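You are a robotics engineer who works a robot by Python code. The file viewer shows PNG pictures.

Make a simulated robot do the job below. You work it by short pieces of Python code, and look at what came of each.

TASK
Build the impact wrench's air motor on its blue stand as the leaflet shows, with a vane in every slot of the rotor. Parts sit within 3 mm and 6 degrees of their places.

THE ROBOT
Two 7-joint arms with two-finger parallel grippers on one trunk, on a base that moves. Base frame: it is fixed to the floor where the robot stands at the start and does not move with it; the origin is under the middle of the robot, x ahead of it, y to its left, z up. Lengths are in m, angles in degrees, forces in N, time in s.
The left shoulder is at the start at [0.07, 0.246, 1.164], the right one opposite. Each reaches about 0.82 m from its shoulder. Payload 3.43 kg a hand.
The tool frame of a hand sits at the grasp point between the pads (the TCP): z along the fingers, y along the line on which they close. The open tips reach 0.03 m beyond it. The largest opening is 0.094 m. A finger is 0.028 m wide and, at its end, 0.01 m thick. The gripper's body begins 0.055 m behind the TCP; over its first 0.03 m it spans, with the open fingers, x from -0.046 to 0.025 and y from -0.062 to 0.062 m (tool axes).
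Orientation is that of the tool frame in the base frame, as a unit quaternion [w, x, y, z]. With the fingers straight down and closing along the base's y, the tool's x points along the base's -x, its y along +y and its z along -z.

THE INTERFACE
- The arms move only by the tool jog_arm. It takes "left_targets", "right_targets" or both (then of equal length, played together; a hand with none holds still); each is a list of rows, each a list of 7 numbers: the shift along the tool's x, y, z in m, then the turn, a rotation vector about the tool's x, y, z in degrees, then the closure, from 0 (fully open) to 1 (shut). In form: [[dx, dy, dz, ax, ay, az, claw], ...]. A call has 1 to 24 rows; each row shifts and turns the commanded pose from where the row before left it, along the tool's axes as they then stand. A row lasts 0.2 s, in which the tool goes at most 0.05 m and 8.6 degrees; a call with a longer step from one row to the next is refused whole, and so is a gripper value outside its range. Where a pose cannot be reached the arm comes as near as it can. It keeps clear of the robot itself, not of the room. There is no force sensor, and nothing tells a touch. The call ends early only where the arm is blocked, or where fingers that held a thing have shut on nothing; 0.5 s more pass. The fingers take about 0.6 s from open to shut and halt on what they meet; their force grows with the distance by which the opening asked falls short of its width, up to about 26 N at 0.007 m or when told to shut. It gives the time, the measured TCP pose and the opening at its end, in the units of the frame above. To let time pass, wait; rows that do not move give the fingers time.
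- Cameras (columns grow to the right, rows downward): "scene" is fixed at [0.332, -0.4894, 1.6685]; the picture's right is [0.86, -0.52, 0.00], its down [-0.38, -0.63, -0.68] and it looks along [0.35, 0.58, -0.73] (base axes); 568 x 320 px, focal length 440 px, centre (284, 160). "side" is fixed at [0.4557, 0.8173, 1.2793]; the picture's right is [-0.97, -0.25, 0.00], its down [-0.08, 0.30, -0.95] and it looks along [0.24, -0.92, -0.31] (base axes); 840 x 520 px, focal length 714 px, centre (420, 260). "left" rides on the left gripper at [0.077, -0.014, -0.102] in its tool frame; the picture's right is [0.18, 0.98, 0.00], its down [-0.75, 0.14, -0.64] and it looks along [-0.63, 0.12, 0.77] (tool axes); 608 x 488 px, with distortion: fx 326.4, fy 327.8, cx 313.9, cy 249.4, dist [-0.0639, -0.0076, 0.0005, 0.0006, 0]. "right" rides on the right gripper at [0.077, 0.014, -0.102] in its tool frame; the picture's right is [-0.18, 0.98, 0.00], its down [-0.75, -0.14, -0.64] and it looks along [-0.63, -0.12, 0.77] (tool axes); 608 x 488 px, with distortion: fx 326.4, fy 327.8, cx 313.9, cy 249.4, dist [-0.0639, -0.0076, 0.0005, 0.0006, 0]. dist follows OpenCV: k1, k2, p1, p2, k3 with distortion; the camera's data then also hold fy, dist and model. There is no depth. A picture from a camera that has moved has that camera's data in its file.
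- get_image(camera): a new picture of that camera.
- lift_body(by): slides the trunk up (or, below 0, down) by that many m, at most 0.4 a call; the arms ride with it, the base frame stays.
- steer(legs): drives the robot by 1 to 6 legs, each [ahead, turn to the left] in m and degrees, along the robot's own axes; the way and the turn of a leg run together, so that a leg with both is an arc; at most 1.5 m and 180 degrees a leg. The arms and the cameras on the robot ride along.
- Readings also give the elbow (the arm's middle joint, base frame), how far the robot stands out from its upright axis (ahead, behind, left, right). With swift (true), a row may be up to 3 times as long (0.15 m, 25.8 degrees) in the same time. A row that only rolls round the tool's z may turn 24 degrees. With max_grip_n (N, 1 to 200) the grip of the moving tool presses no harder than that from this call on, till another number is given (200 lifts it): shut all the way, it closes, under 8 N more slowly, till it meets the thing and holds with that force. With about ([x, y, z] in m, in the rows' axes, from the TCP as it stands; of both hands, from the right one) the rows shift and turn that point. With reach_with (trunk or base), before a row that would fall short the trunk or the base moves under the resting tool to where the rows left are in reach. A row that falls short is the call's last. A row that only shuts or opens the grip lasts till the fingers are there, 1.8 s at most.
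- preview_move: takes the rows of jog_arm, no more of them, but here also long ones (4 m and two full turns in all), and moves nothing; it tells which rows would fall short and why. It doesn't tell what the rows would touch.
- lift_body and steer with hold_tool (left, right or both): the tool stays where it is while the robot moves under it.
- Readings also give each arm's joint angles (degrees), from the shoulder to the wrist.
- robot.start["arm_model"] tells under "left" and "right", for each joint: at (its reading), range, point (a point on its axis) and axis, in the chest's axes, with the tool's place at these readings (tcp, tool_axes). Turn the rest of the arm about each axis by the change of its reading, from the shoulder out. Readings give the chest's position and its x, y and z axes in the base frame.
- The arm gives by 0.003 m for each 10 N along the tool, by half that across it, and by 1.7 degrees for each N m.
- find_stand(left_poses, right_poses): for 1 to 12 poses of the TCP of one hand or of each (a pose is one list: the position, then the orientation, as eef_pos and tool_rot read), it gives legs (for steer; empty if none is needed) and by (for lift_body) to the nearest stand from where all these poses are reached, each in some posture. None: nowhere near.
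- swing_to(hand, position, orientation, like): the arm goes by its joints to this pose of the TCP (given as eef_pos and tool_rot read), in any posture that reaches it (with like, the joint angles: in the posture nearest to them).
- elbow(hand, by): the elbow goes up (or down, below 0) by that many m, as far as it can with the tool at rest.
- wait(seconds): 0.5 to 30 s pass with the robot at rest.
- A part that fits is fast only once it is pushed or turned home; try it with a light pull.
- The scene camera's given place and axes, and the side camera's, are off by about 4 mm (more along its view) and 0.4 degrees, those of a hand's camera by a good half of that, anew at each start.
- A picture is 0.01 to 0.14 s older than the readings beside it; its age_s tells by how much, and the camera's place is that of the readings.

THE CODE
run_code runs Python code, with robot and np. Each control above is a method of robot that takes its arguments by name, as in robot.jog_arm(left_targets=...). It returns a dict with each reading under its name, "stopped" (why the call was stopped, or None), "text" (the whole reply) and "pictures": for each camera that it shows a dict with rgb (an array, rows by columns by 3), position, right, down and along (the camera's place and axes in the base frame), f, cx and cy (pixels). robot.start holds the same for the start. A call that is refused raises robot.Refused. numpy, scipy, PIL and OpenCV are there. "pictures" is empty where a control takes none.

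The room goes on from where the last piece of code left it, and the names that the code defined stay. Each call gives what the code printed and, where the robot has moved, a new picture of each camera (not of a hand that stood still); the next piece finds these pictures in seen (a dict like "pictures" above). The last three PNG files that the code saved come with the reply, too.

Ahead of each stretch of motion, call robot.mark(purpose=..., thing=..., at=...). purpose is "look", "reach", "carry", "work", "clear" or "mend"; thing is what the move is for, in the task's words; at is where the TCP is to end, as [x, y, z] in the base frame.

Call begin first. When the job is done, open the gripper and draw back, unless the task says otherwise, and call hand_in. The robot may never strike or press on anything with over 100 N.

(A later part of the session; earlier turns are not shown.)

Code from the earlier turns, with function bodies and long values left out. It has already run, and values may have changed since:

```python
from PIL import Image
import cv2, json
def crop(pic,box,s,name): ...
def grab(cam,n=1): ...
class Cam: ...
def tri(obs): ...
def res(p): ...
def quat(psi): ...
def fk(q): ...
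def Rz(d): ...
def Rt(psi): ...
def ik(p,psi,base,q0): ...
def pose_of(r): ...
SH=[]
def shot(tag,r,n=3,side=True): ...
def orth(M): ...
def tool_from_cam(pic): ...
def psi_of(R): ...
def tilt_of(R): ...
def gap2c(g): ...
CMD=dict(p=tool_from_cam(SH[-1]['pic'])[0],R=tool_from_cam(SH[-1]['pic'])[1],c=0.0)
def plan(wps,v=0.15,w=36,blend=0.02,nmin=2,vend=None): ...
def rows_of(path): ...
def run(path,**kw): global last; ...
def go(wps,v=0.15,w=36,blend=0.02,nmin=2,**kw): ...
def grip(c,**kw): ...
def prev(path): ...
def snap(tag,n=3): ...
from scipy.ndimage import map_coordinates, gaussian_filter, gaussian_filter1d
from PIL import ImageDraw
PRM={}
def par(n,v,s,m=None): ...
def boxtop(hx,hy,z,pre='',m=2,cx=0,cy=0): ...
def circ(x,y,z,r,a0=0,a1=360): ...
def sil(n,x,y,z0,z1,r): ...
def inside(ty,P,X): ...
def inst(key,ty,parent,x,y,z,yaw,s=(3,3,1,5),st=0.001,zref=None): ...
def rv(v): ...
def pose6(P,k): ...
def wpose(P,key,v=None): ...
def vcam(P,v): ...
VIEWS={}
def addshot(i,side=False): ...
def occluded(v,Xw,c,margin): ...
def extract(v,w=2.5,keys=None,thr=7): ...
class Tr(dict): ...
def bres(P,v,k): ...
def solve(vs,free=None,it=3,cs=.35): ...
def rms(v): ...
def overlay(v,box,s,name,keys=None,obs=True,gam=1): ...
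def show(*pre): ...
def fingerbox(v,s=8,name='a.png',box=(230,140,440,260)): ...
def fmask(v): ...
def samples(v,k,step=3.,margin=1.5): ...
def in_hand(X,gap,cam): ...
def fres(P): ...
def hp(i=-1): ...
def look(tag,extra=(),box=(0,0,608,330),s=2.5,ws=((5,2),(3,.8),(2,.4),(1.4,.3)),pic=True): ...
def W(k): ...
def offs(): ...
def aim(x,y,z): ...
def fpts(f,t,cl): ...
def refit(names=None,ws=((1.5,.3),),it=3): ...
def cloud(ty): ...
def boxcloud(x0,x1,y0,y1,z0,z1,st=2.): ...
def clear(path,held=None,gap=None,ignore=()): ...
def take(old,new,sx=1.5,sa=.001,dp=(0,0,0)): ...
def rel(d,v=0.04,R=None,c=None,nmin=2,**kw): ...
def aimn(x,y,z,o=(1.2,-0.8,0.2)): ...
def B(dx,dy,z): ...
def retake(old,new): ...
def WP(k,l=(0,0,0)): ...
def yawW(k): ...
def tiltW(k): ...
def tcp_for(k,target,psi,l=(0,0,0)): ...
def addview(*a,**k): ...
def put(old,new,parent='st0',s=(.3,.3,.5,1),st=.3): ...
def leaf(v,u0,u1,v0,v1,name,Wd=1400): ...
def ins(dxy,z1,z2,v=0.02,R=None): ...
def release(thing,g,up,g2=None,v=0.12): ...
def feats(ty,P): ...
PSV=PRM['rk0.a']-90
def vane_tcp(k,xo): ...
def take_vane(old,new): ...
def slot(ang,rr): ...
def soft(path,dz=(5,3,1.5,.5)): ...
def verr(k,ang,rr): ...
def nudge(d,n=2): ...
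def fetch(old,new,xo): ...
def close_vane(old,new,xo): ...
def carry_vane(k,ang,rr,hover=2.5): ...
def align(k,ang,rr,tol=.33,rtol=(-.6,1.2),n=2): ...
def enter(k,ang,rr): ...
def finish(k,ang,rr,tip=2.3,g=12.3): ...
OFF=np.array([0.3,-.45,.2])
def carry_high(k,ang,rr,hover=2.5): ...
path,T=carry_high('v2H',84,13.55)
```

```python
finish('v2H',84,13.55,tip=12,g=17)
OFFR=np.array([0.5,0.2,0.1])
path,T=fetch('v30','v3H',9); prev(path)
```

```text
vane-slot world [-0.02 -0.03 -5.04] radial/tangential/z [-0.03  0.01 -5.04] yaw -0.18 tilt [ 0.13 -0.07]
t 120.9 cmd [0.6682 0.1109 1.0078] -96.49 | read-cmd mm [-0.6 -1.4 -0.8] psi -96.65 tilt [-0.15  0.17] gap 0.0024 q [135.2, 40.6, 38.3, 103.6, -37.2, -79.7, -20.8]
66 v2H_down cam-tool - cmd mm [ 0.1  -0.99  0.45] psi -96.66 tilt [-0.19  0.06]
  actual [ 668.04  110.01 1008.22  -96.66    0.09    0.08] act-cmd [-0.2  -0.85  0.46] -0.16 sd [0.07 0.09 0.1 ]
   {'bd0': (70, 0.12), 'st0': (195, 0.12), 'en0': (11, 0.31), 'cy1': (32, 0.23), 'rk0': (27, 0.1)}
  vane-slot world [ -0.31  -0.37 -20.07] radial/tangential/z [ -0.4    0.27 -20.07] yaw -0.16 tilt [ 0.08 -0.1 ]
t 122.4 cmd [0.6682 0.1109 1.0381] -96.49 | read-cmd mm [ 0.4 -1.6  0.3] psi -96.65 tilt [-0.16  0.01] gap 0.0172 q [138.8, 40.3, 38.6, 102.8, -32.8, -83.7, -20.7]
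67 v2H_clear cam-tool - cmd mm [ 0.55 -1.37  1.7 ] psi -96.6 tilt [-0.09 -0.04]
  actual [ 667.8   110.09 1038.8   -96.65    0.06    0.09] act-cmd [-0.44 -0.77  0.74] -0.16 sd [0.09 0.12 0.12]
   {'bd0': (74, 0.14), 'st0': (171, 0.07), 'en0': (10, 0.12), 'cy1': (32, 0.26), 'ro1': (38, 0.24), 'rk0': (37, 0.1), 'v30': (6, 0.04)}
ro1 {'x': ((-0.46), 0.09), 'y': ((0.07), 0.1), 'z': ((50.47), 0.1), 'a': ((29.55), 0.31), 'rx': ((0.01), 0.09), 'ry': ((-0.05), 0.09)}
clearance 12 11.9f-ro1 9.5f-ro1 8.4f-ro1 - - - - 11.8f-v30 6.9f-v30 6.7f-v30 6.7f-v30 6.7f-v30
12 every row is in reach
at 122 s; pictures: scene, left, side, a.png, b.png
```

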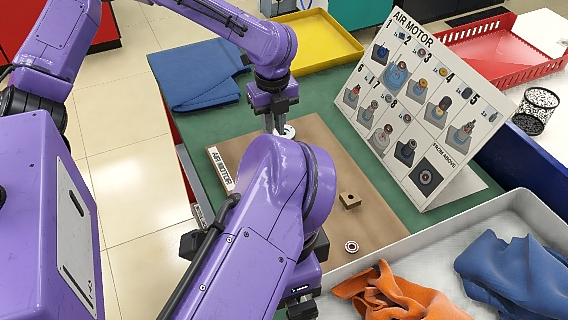

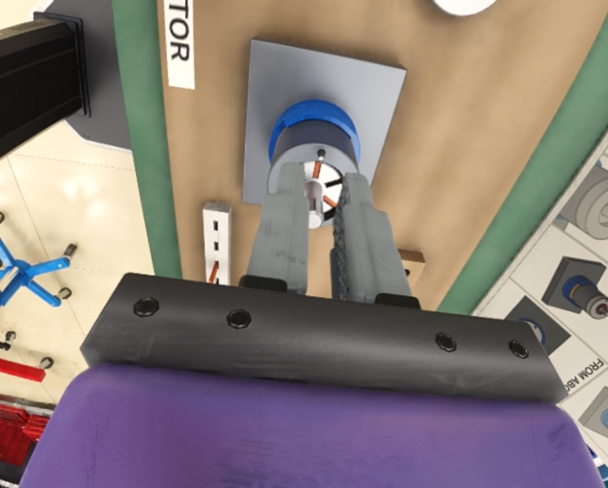

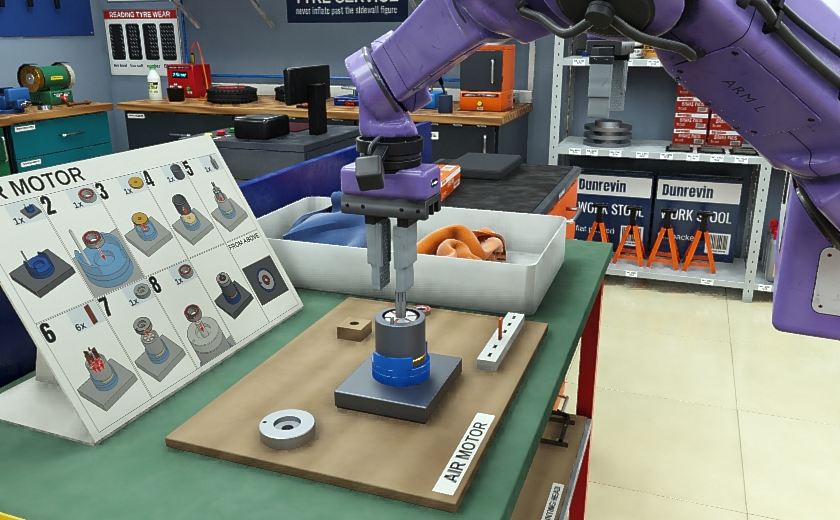

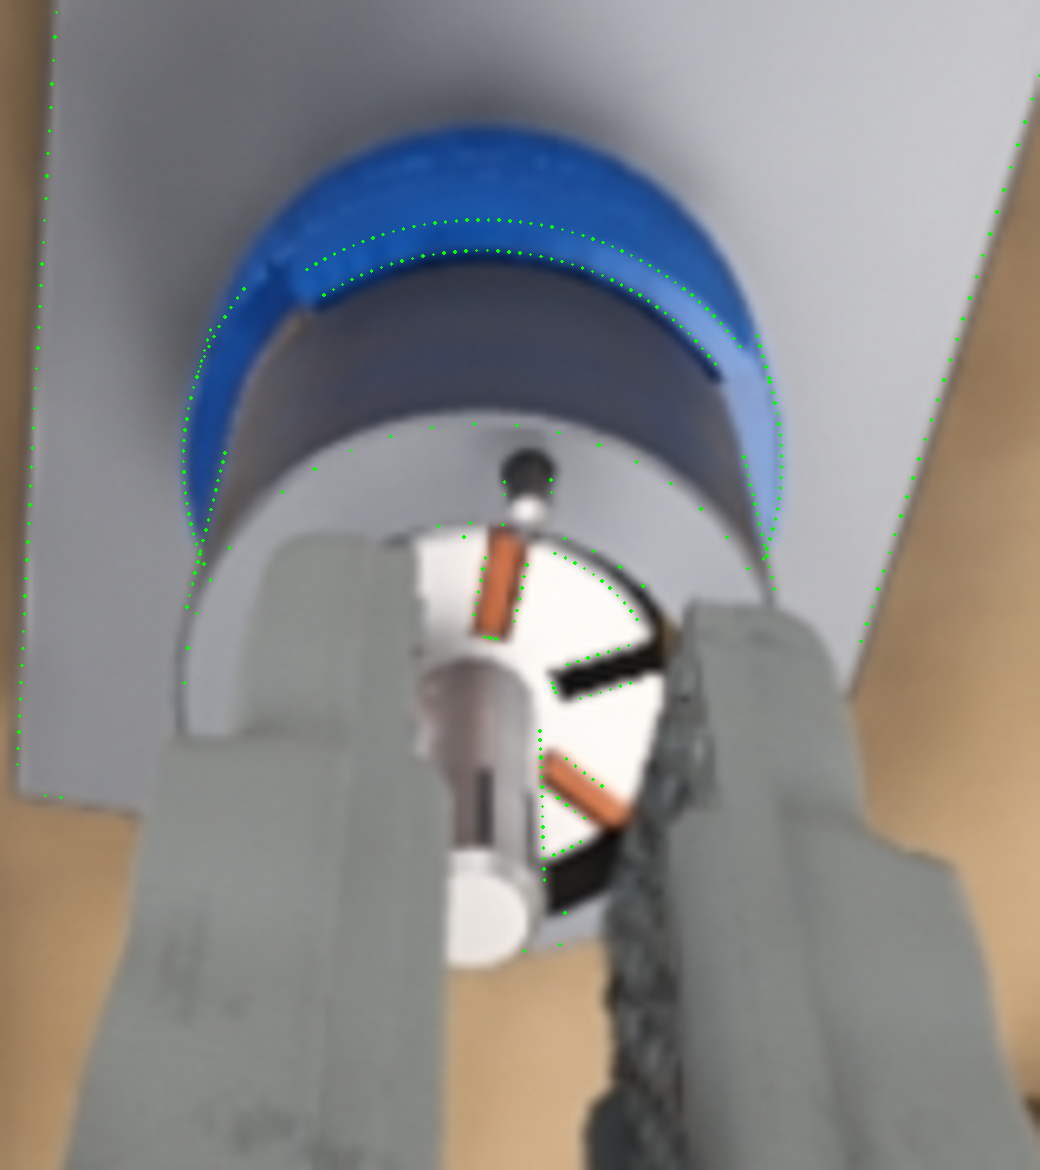

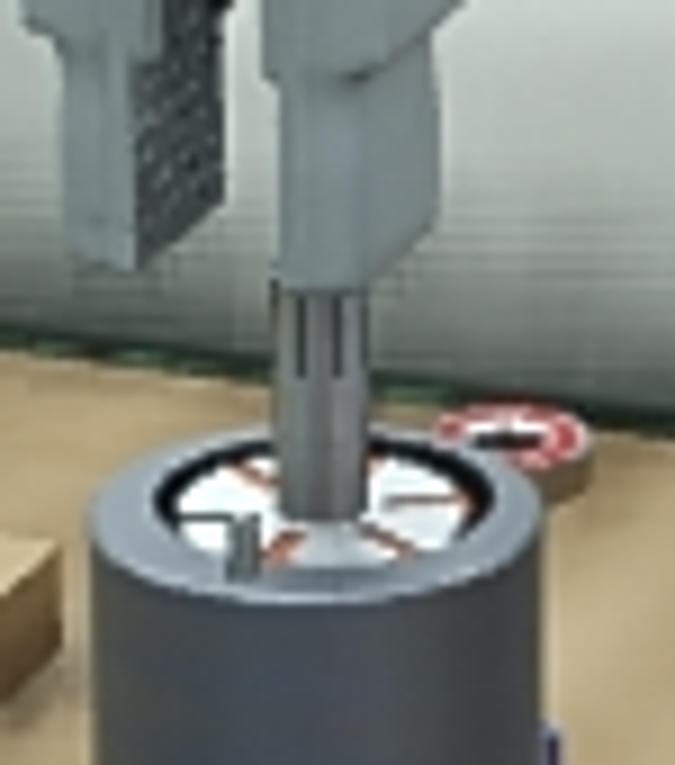

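```python
r=run(path)
close_vane('v30','v3H',9)
PRM.update({'ro1.x':-.45,'ro1.y':.1,'ro1.rx':-.02,'ro1.ry':-.03,'ro1.a':29.7})
OFF=np.array([0.1,-.5,.2])
path,T=carry_high('v3H',24,14); clear(path,'v3H',gap=3); prev(path)
print([np.round(p*1000).tolist() for p,_,_ in path])
```

```text
t 125.0 cmd [ 0.5711 -0.0454  0.9348] -96.24 | read-cmd mm [1.1 0.9 0.1] psi -96.32 tilt [-0.09 -0.24] gap 0.0172 q [127.1, 15.2, 44.6, 108.3, -42.2, -60.6, -1.0]
68 v30_at cam-tool - cmd mm [ 0.1   1.5  -0.49] psi -96.2 tilt [-0.08 -0.06]
  actual [571.4  -44.6  934.96 -96.23  -0.16   0.1 ] act-cmd [0.34 0.79 0.19] 0.0 sd [0.05 0.07 0.19]
   {'bd0': (7, 0.04), 'st0': (37, 0.07), 'b20': (12, 0.05), 'rk0': (56, 0.32), 'v30': (18, 0.15)}
err in hand axes [ 0.5729  0.2263 -0.0936]
t 125.6 cmd [ 0.5711 -0.0454  0.9348] -96.24 | read-cmd mm [ 0.9  0.4 -0.3] psi -96.32 tilt [-0.09 -0.24] gap 0.002 q [127.0, 15.1, 44.6, 108.2, -42.2, -60.6, -1.0]
69 v30_grip cam-tool - cmd mm [-0.09  0.99 -0.89] psi -96.2 tilt [-0.07 -0.06]
  actual [571.16 -45.09 934.49 -96.24  -0.18   0.08] act-cmd [ 0.1   0.3  -0.27] -0.01 sd [0.09 0.08 0.2 ]
   {'bd0': (7, 0.05), 'st0': (37, 0.06), 'b20': (13, 0.12), 'rk0': (45, 0.37)}
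vane in hand [  8.8535   0.4798 -63.7539]
clearance 16 0.4h-rk0 0.4h-rk0 20.8h-rk0 - - - - - - 13.5h-ro1 8.9h-ro1 5.1h-ro1 4.3h-ro1 4.3h-ro1 3.9h-ro1 2.6h-ro1
16 every row is in reach
[[571.0, -45.0, 942.0], [571.0, -45.0, 962.0], [573.0, -42.0, 988.0], [588.0, -25.0, 1003.0], [602.0, -8.0, 1017.0], [617.0, 10.0, 1032.0], [632.0, 28.0, 1046.0], [647.0, 46.0, 1061.0], [661.0, 64.0, 1072.0], [677.0, 83.0, 1073.0], [689.0, 98.0, 1067.0], [687.0, 98.0, 1047.0], [687.0, 98.0, 1041.0], [687.0, 98.0, 1035.0], [687.0, 98.0, 1032.0], [687.0, 98.0, 1031.0]]
at 126 s; pictures: scene, left, side, c.png
```

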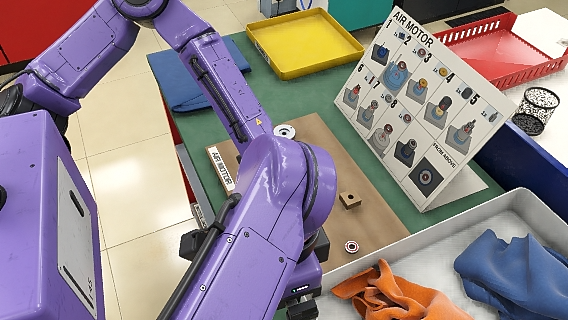

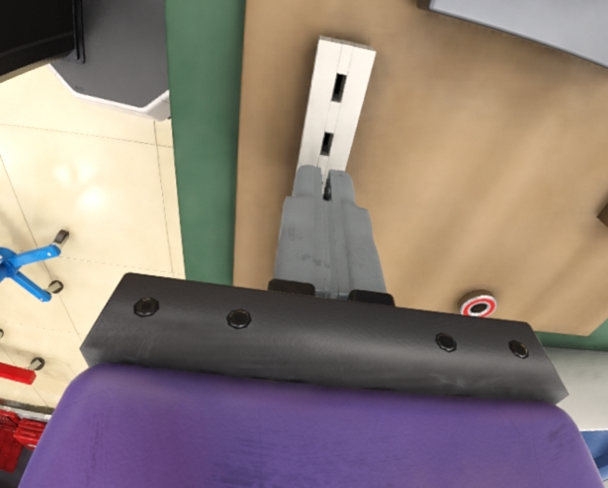

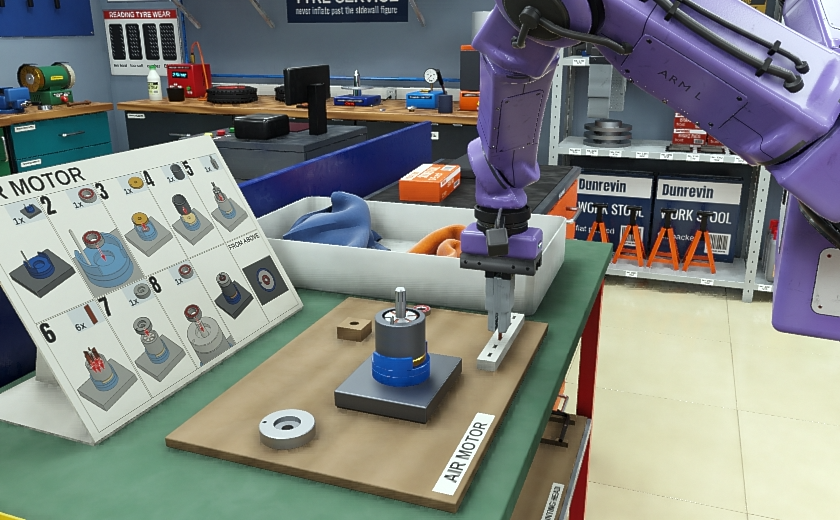

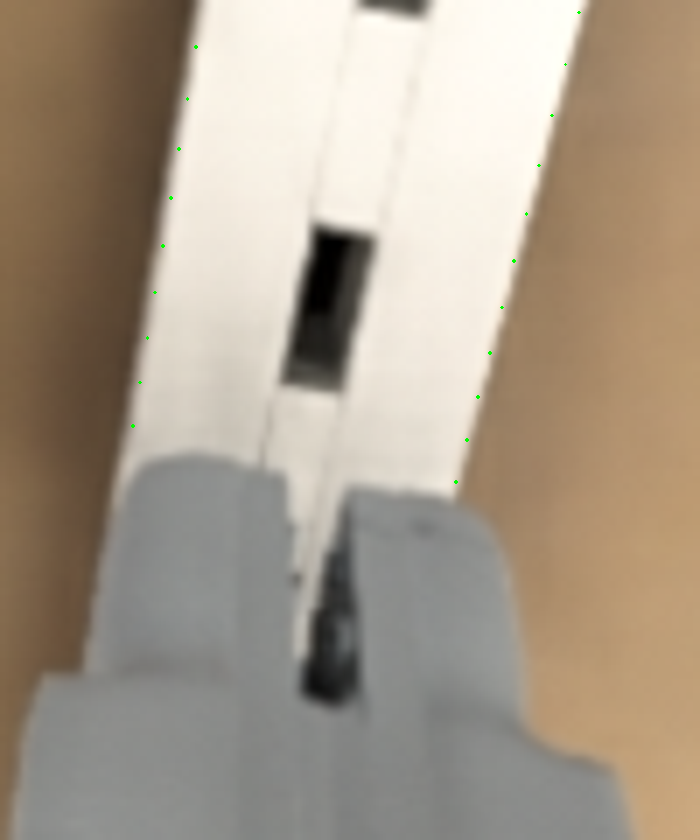

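```python
p,R_,c=path[10]; pe=path[-1][0]; out=Rz(23.5)@[1,0,0]
path=path[:10]+[(np.r_[p[:2],1.071],R_,c),(np.r_[(pe+.0025*out)[:2],1.061],path[-1][1],c)]+path[11:]
clear(path,'v3H',gap=3)
robot.mark(purpose='carry',thing='vane',at=[T[0]/1e3,T[1]/1e3,1.0])
r=run(path)
v=look('v3_over',box=(230,80,410,250),s=6); verr('v3H',24,14)
overlay(VIEWS['S%d'%(len(SH)-1)],(350,255,430,335),12,'b.png',keys=['v3H','ro1'])
```

```text
clearance 17 0.4h-rk0 0.4h-rk0 20.8h-rk0 - - - - - - 13.5h-ro1 11.8h-ro1 6.9h-ro1 5.1h-ro1 4.3h-ro1 4.3h-ro1 3.9h-ro1 2.6h-ro1
t 129.3 cmd [0.6866 0.0979 1.0307] -156.59 | read-cmd mm [1.6 0.1 0.5] psi -156.46 tilt [-0.2  -0.16] gap 0.002 q [124.6, 44.1, 54.7, 97.3, -38.6, -93.7, -73.4]
70 v3_over cam-tool - cmd mm [0.28 0.37 0.49] psi -156.47 tilt [-0.16 -0.13]
  actual [ 687.6    98.31 1030.8  -156.41   -0.11    0.13] act-cmd [0.95 0.38 0.1 ] 0.18 sd [0.11 0.06 0.09]
   {'bd0': (152, 0.07), 'st0': (186, 0.07), 'b20': (45, 0.11), 'cy1': (32, 0.27), 'ro1': (3, 0.13)}
  vane-slot world [0.72 0.73 2.43] radial/tangential/z [0.95 0.39 2.43] yaw 0.18 tilt [-0.04  0.03]
at 129 s; pictures: scene, left, side, a.png, b.png
```

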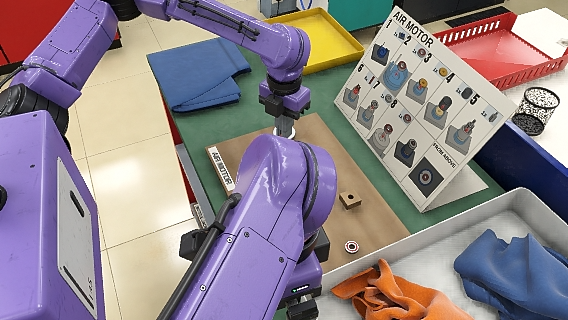

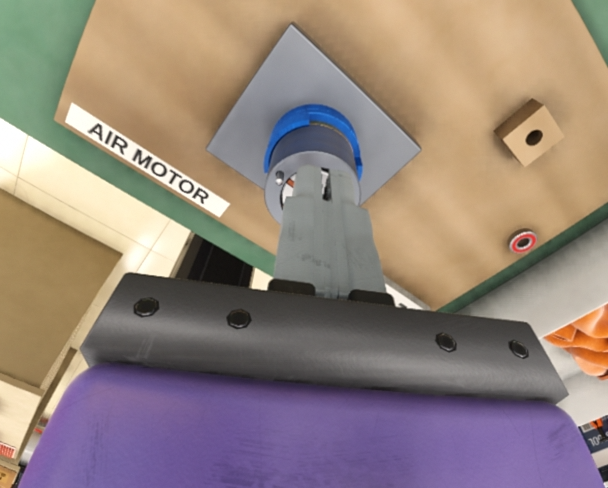

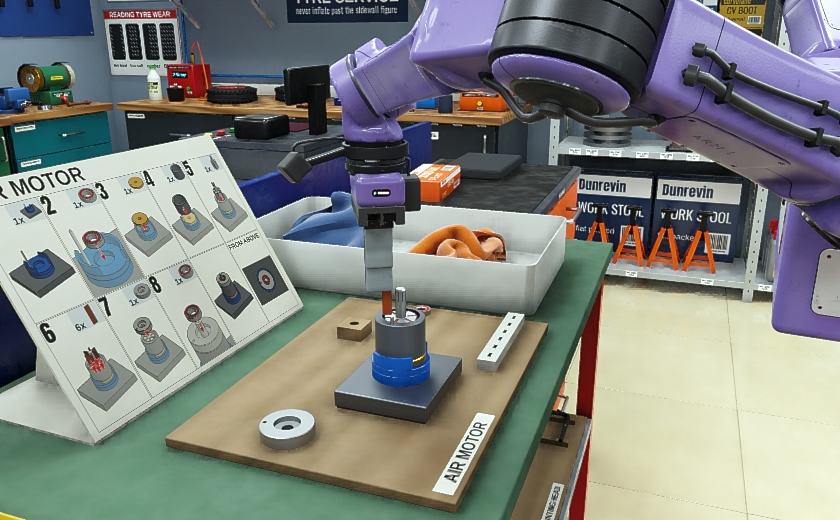

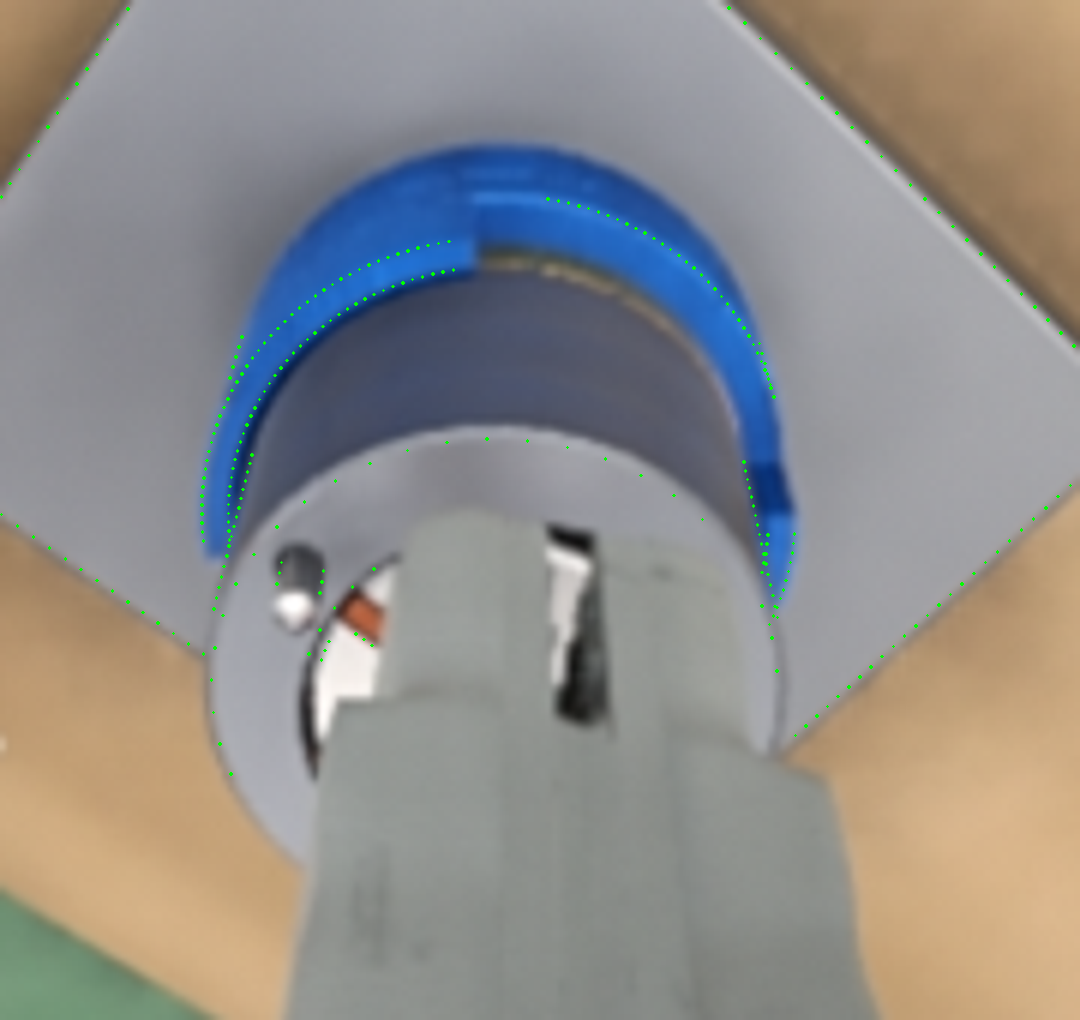

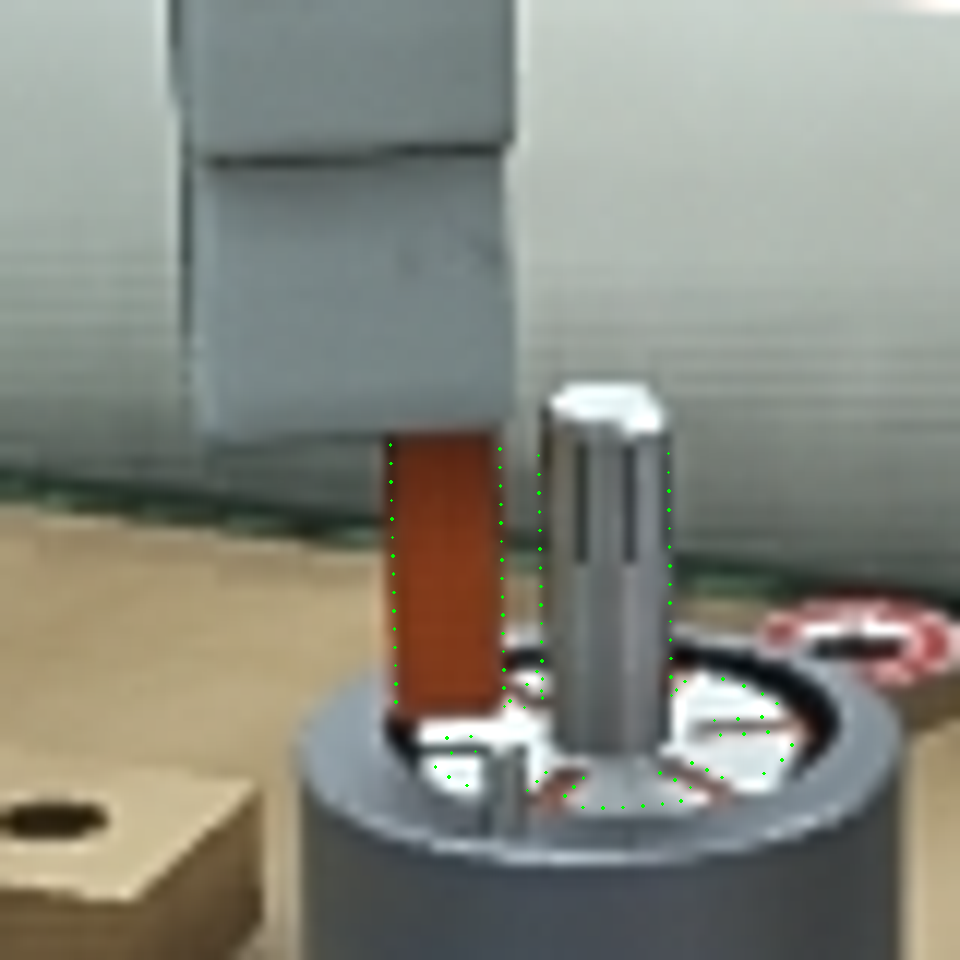

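```python
if align('v3H',24,14,rtol=(-.6,1.0)): ok=enter('v3H',24,14); print(ok)
crop(SH[-1]['side'],(365,260,440,345),9,'b.png')
```

```text
vane-slot world [0.72 0.73 2.43] radial/tangential/z [0.95 0.39 2.43] yaw 0.18 tilt [-0.04  0.03]
t 130.1 cmd [0.6864 0.0976 1.0294] -156.59 | read-cmd mm [ 0.5 -0.1  0.4] psi -156.46 tilt [-0.2  -0.16] gap 0.002 q [124.5, 44.0, 54.7, 97.3, -38.7, -93.4, -73.3]
71 v3H_mouth cam-tool - cmd mm [ 1.18 -0.59  0.29] psi -156.45 tilt [-0.16 -0.15]
  actual [ 687.3    97.54 1029.49 -156.41   -0.13    0.13] act-cmd [ 0.94 -0.1   0.07] 0.18 sd [0.1  0.06 0.09]
   {'bd0': (151, 0.07), 'st0': (188, 0.08), 'b20': (43, 0.12), 'cy1': (33, 0.4), 'ro1': (3, 0.06)}
  vane-slot world [ 0.41 -0.07  1.12] radial/tangential/z [ 0.35 -0.23  1.12] yaw 0.18 tilt [-0.04  0.06]
  vane-slot world [ 0.41 -0.07  1.12] radial/tangential/z [ 0.35 -0.23  1.12] yaw 0.18 tilt [-0.04  0.06]
t 131.0 cmd [0.6864 0.0978 1.0241] -156.59 | read-cmd mm [ 0.6 -1.8 -1.4] psi -156.46 tilt [-0.2  -0.16] gap 0.002 q [124.0, 44.1, 54.5, 97.8, -39.5, -92.5, -73.4]
72 v3H_in cam-tool - cmd mm [-1.33 -0.03 -0.69] psi -156.48 tilt [-0.21 -0.22]
  actual [ 686.18   97.19 1023.61 -156.39   -0.14    0.13] act-cmd [-0.18 -0.62 -0.48] 0.2 sd [0.1  0.06 0.09]
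   {'bd0': (150, 0.06), 'st0': (190, 0.09), 'b20': (43, 0.16), 'cy1': (32, 0.18)}
  vane-slot world [-0.69 -0.43 -4.76] radial/tangential/z [-0.81 -0.12 -4.76] yaw 0.2 tilt [-0.04  0.06]
lag -0.5551521441309433
True
at 131 s; pictures: scene, left, side, a.png, b.png
```

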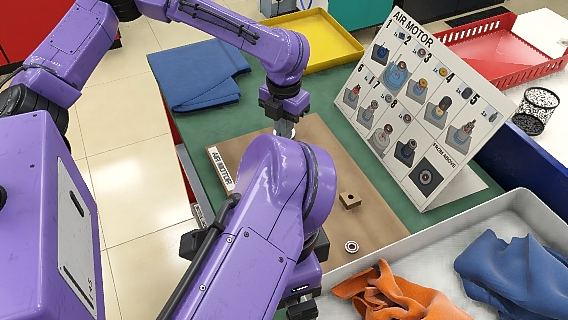

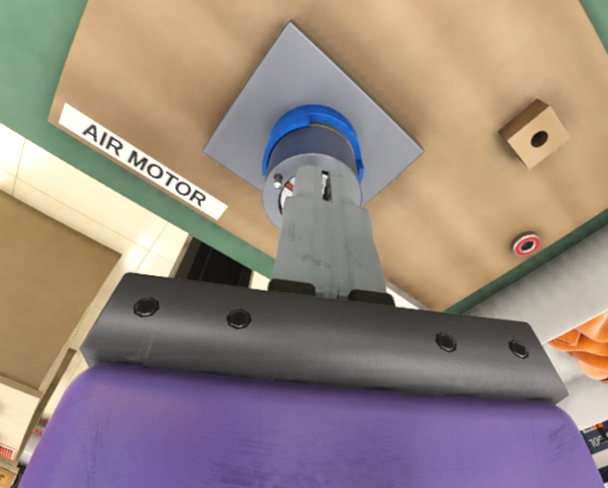

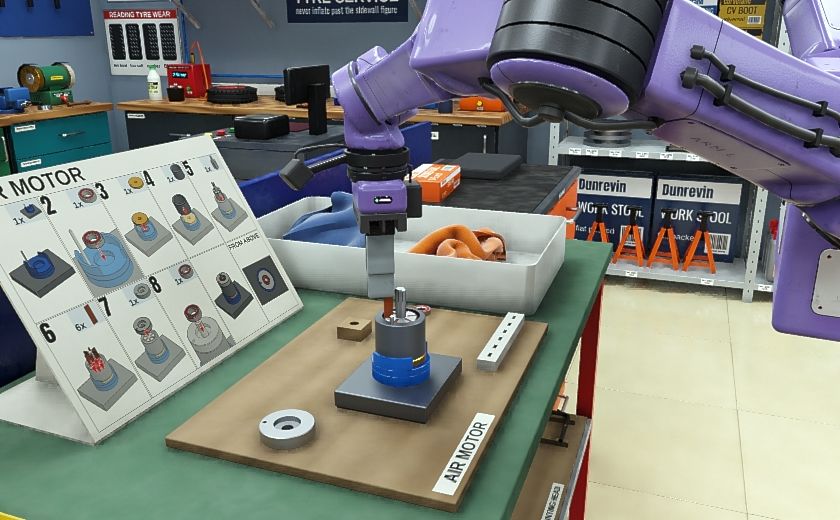

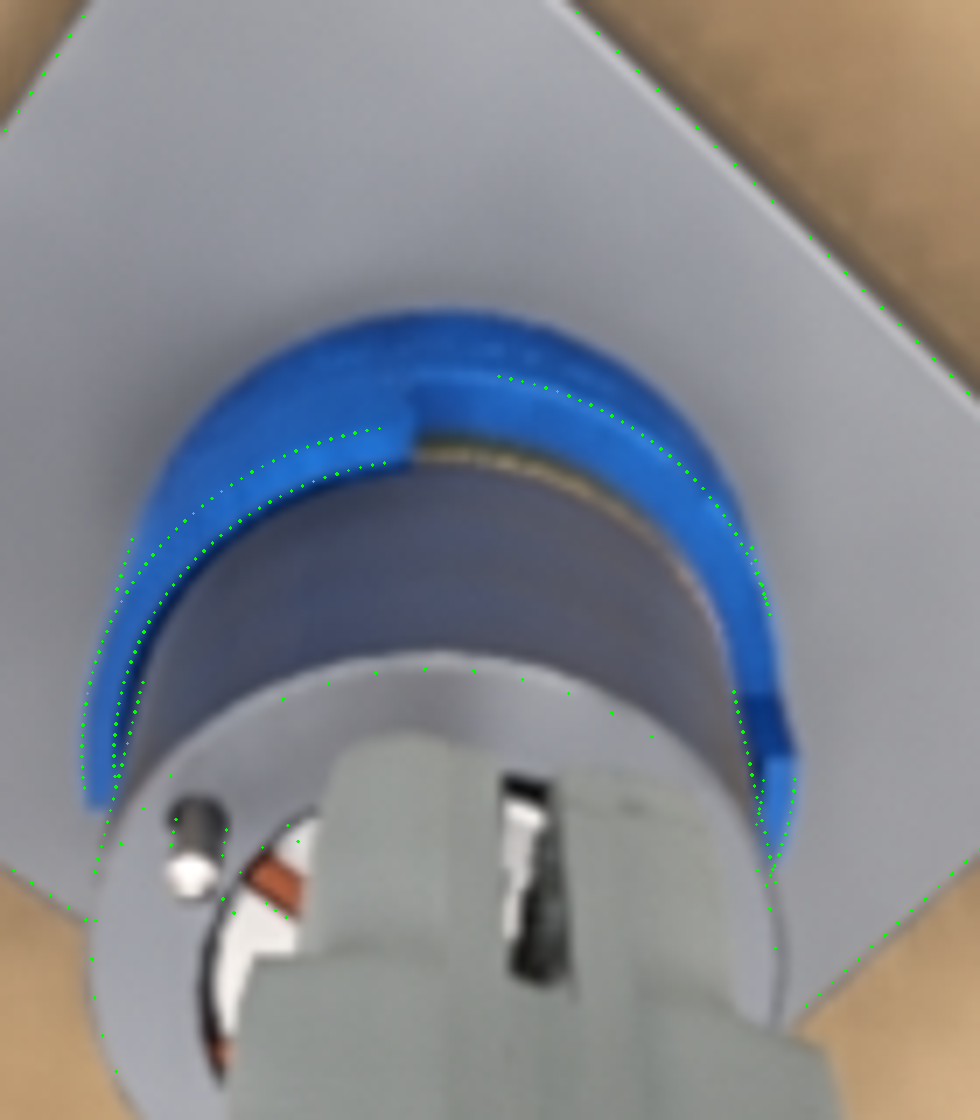

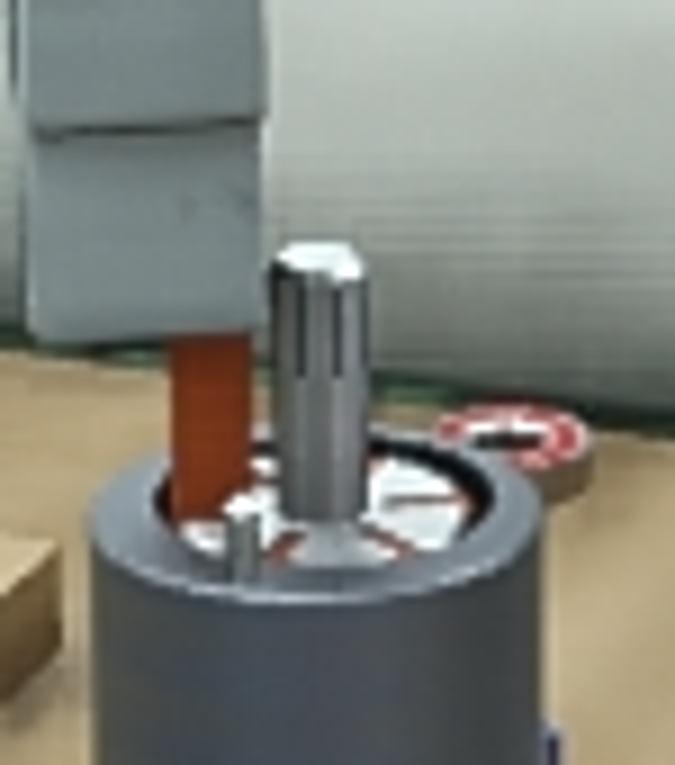

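```python
finish('v3H',24,13.8,tip=4)
b=W('en0'); pse=-150; print(b,yawW('en0'))
OFF=np.array([0.2,-.4,0])
path=soft(plan([(aimn(b[0]-25,b[1]-40,1000,OFF),pse-2,gap2c(.06)),(aimn(b[0],b[1],960,OFF),pse,gap2c(.074)),(aimn(b[0],b[1],938,OFF),pse,None)],v=0.15,blend=0.02),dz=(5.5,3.2,1.3))
clear(path); prev(path)
```

```text
vane-slot world [-0.51 -0.35 -4.76] radial/tangential/z [-0.61 -0.12 -4.76] yaw 0.2 tilt [-0.04  0.06]
t 132.5 cmd [0.6867 0.0981 0.9998] -156.59 | read-cmd mm [ 0.8 -0.7  0.7] psi -156.46 tilt [-0.2  -0.16] gap 0.002 q [120.5, 44.6, 55.0, 98.0, -43.2, -90.1, -73.8]
73 v3H_down cam-tool - cmd mm [ 1.36  0.03 -0.15] psi -156.44 tilt [-0.19  0.01]
  actual [ 687.47   98.08  999.64 -156.41   -0.05    0.13] act-cmd [ 0.74 -0.02 -0.12] 0.18 sd [0.09 0.05 0.08]
   {'bd0': (139, 0.06), 'st0': (192, 0.08), 'b20': (42, 0.13), 'cy1': (28, 0.22)}
  vane-slot world [  0.77   0.64 -28.73] radial/tangential/z [  0.96   0.28 -28.73] yaw 0.18 tilt [-0.04 -0.03]
t 133.9 cmd [0.6867 0.0981 1.0381] -156.59 | read-cmd mm [ 0.6 -0.7  0. ] psi -156.82 tilt [-0.11 -0.02] gap 0.0121 q [125.0, 44.1, 55.3, 97.1, -37.8, -94.8, -73.3]
74 v3H_clear cam-tool - cmd mm [1.33 0.19 0.81] psi -156.91 tilt [-0.17 -0.09]
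  actual [ 687.1    97.53 1038.4  -156.89   -0.11    0.14] act-cmd [ 0.37 -0.57  0.34] -0.3 sd [0.09 0.07 0.09]
   {'bd0': (155, 0.07), 'st0': (176, 0.08), 'b20': (45, 0.13), 'cy1': (31, 0.23), 'ro1': (21, 0.19), 'rk0': (3, 0.16)}
ro1 {'x': ((-0.46), 0.1), 'y': ((0.1), 0.11), 'z': ((50.47), 0.1), 'a': ((29.2), 0.43), 'rx': ((-0.0), 0.09), 'ry': ((-0.01), 0.09)}
[755.4486 210.3938 870.5635] -80.03098671212648
clearance 11 12.9f-ro1 14.7f-ro1 - - - - - - 20.2f-en0 17.3f-en0 16.2f-en0
11 every row is in reach
at 134 s; pictures: scene, left, side, a.png, b.png
```

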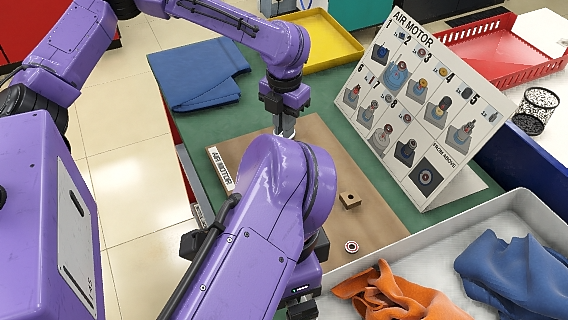

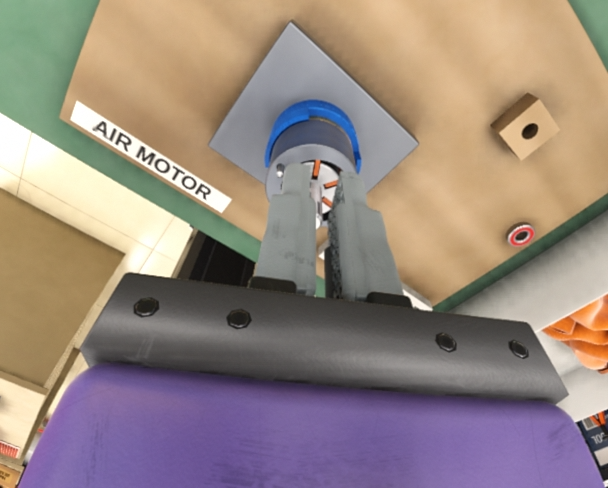

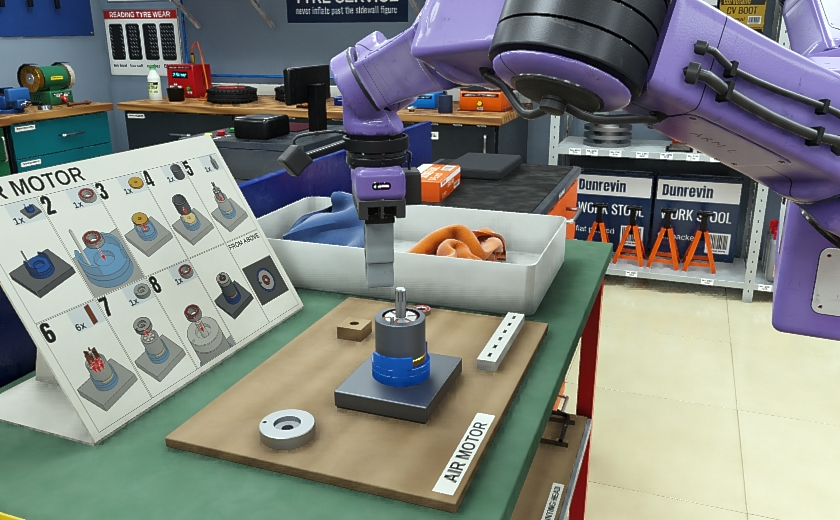

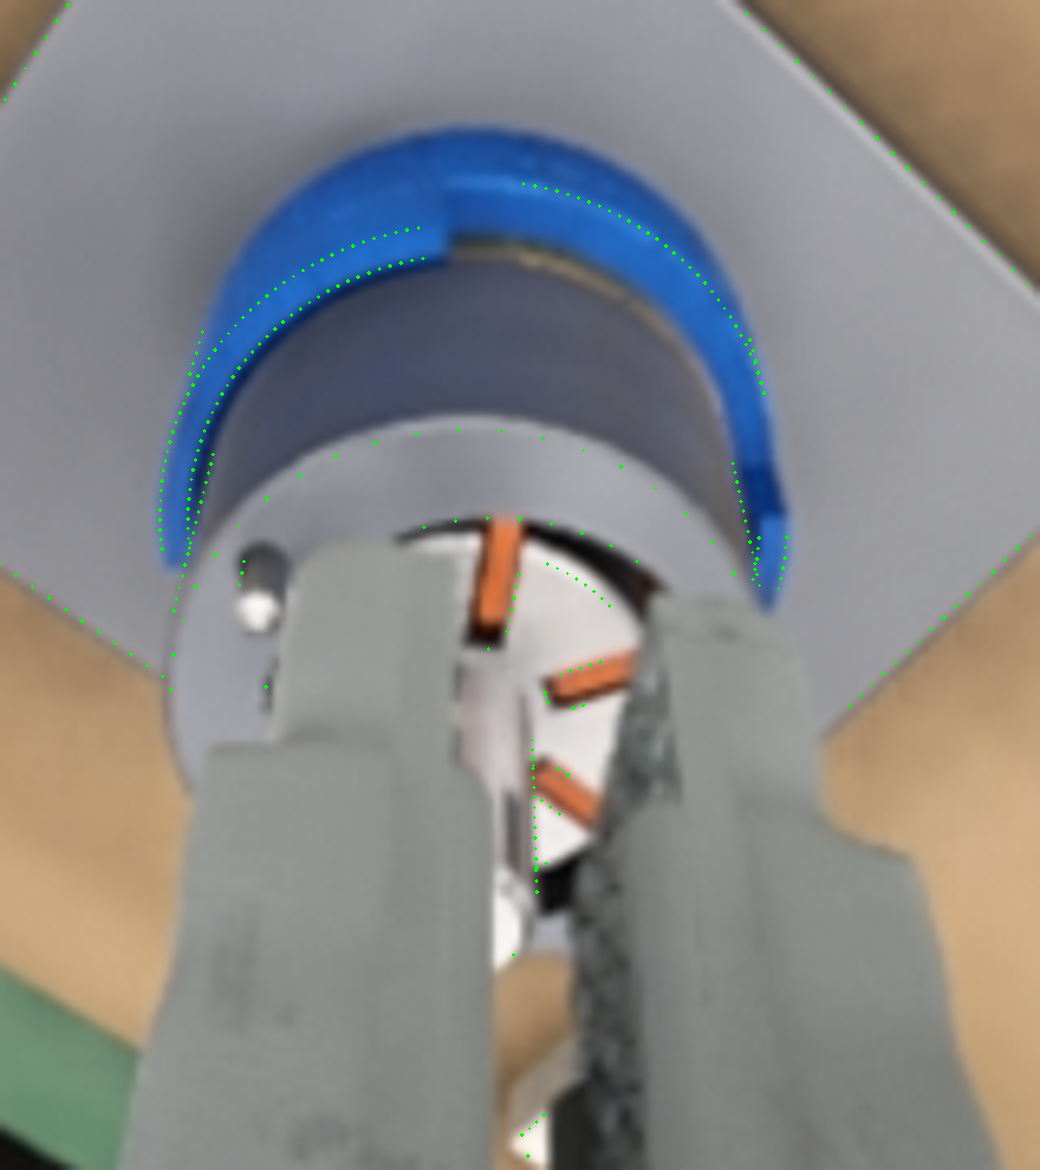

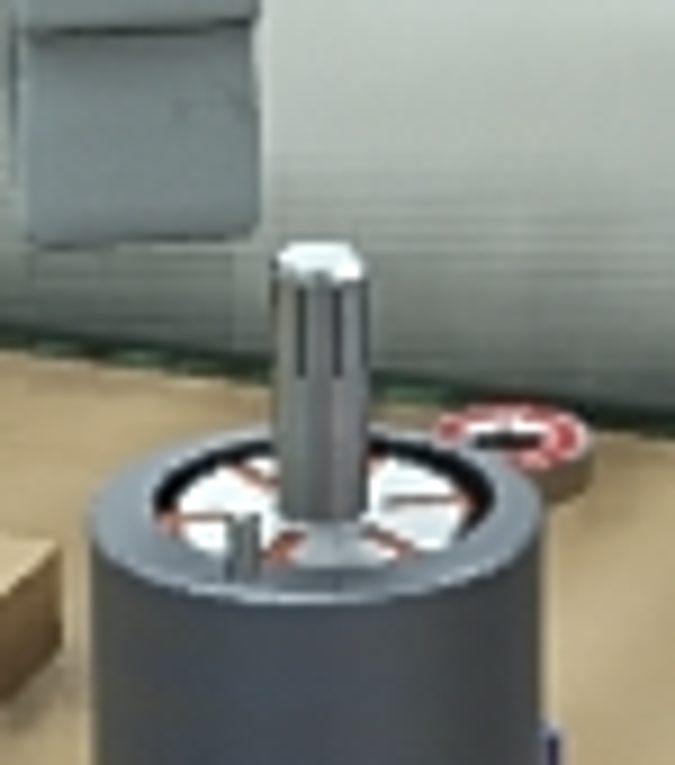

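```python
def rect(v,z=None,ext=26,res=24):
    R,t=wpose(PRM,'ro1',v); g=np.arange(-ext,ext,1/res); xx,yy=np.meshgrid(g,-g)
    G=np.stack([xx,yy,0*xx+(z or PRM['ro.h'])],-1)@R.T+t; uv=vcam(PRM,v).proj(G)-.5
    im=Image.fromarray(cv2.remap(v['rgb'],uv[...,0].astype('f'),uv[...,1].astype('f'),cv2.INTER_CUBIC)); D=ImageDraw.Draw(im)
    for rr in(8,11,18,21): D.ellipse([(ext-rr)*res,(ext-rr)*res,(ext+rr)*res,(ext+rr)*res],outline=(0,255,0))
    return im
rect(VIEWS['L74']).save('a.png'); rect(VIEWS['S74']).save('b.png')
def prof(v,k):
    R,t=wpose(PRM,'ro1',v); rr=np.arange(6,23.1,.5); a=np.radians(60*k)
    uv=vcam(PRM,v).proj(np.stack([rr*np.cos(a),rr*np.sin(a),0*rr+PRM['ro.h']],-1)@R.T+t)-.5
    print(k,[(float(x),int(map_coordinates(v['img'][...,0],[[u[1]],[u[0]]],order=1)[0]),int(map_coordinates(v['img'][...,2],[[u[1]],[u[0]]],order=1)[0])) for x,u in zip(rr,uv)])
prof(VIEWS['L74'],0); prof(VIEWS['S74'],0)
```

```text
0 [(6.0, 160, 155), (6.5, 162, 159), (7.0, 158, 155), (7.5, 140, 136), (8.0, 91, 85), (8.5, 52, 41), (9.0, 36, 16), (9.5, 41, 8), (10.0, 69, 14), (10.5, 122, 37), (11.0, 172, 58), (11.5, 208, 70), (12.0, 218, 65), (12.5, 216, 61), (13.0, 215, 60), (13.5, 214, 60), (14.0, 213, 60), (14.5, 210, 58), (15.0, 208, 57), (15.5, 207, 59), (16.0, 208, 62), (16.5, 210, 64), (17.0, 213, 66), (17.5, 218, 67), (18.0, 222, 67), (18.5, 223, 66), (19.0, 224, 70), (19.5, 221, 79), (20.0, 213, 94), (20.5, 198, 115), (21.0, 177, 136), (21.5, 160, 148), (22.0, 151, 153), (22.5, 148, 156), (23.0, 148, 156)]
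0 [(6.0, 179, 189), (6.5, 210, 220), (7.0, 239, 249), (7.5, 231, 241), (8.0, 219, 229), (8.5, 215, 225), (9.0, 218, 226), (9.5, 222, 229), (10.0, 225, 231), (10.5, 226, 232), (11.0, 211, 215), (11.5, 194, 197), (12.0, 188, 189), (12.5, 186, 184), (13.0, 185, 180), (13.5, 183, 176), (14.0, 182, 173), (14.5, 183, 173), (15.0, 183, 173), (15.5, 184, 172), (16.0, 185, 171), (16.5, 186, 168), (17.0, 187, 164), (17.5, 177, 148), (18.0, 153, 119), (18.5, 136, 97), (19.0, 130, 94), (19.5, 126, 93), (20.0, 117, 94), (20.5, 106, 95), (21.0, 117, 115), (21.5, 141, 148), (22.0, 154, 169), (22.5, 149, 167), (23.0, 145, 165)]
at 134 s; pictures: a.png, b.png
```

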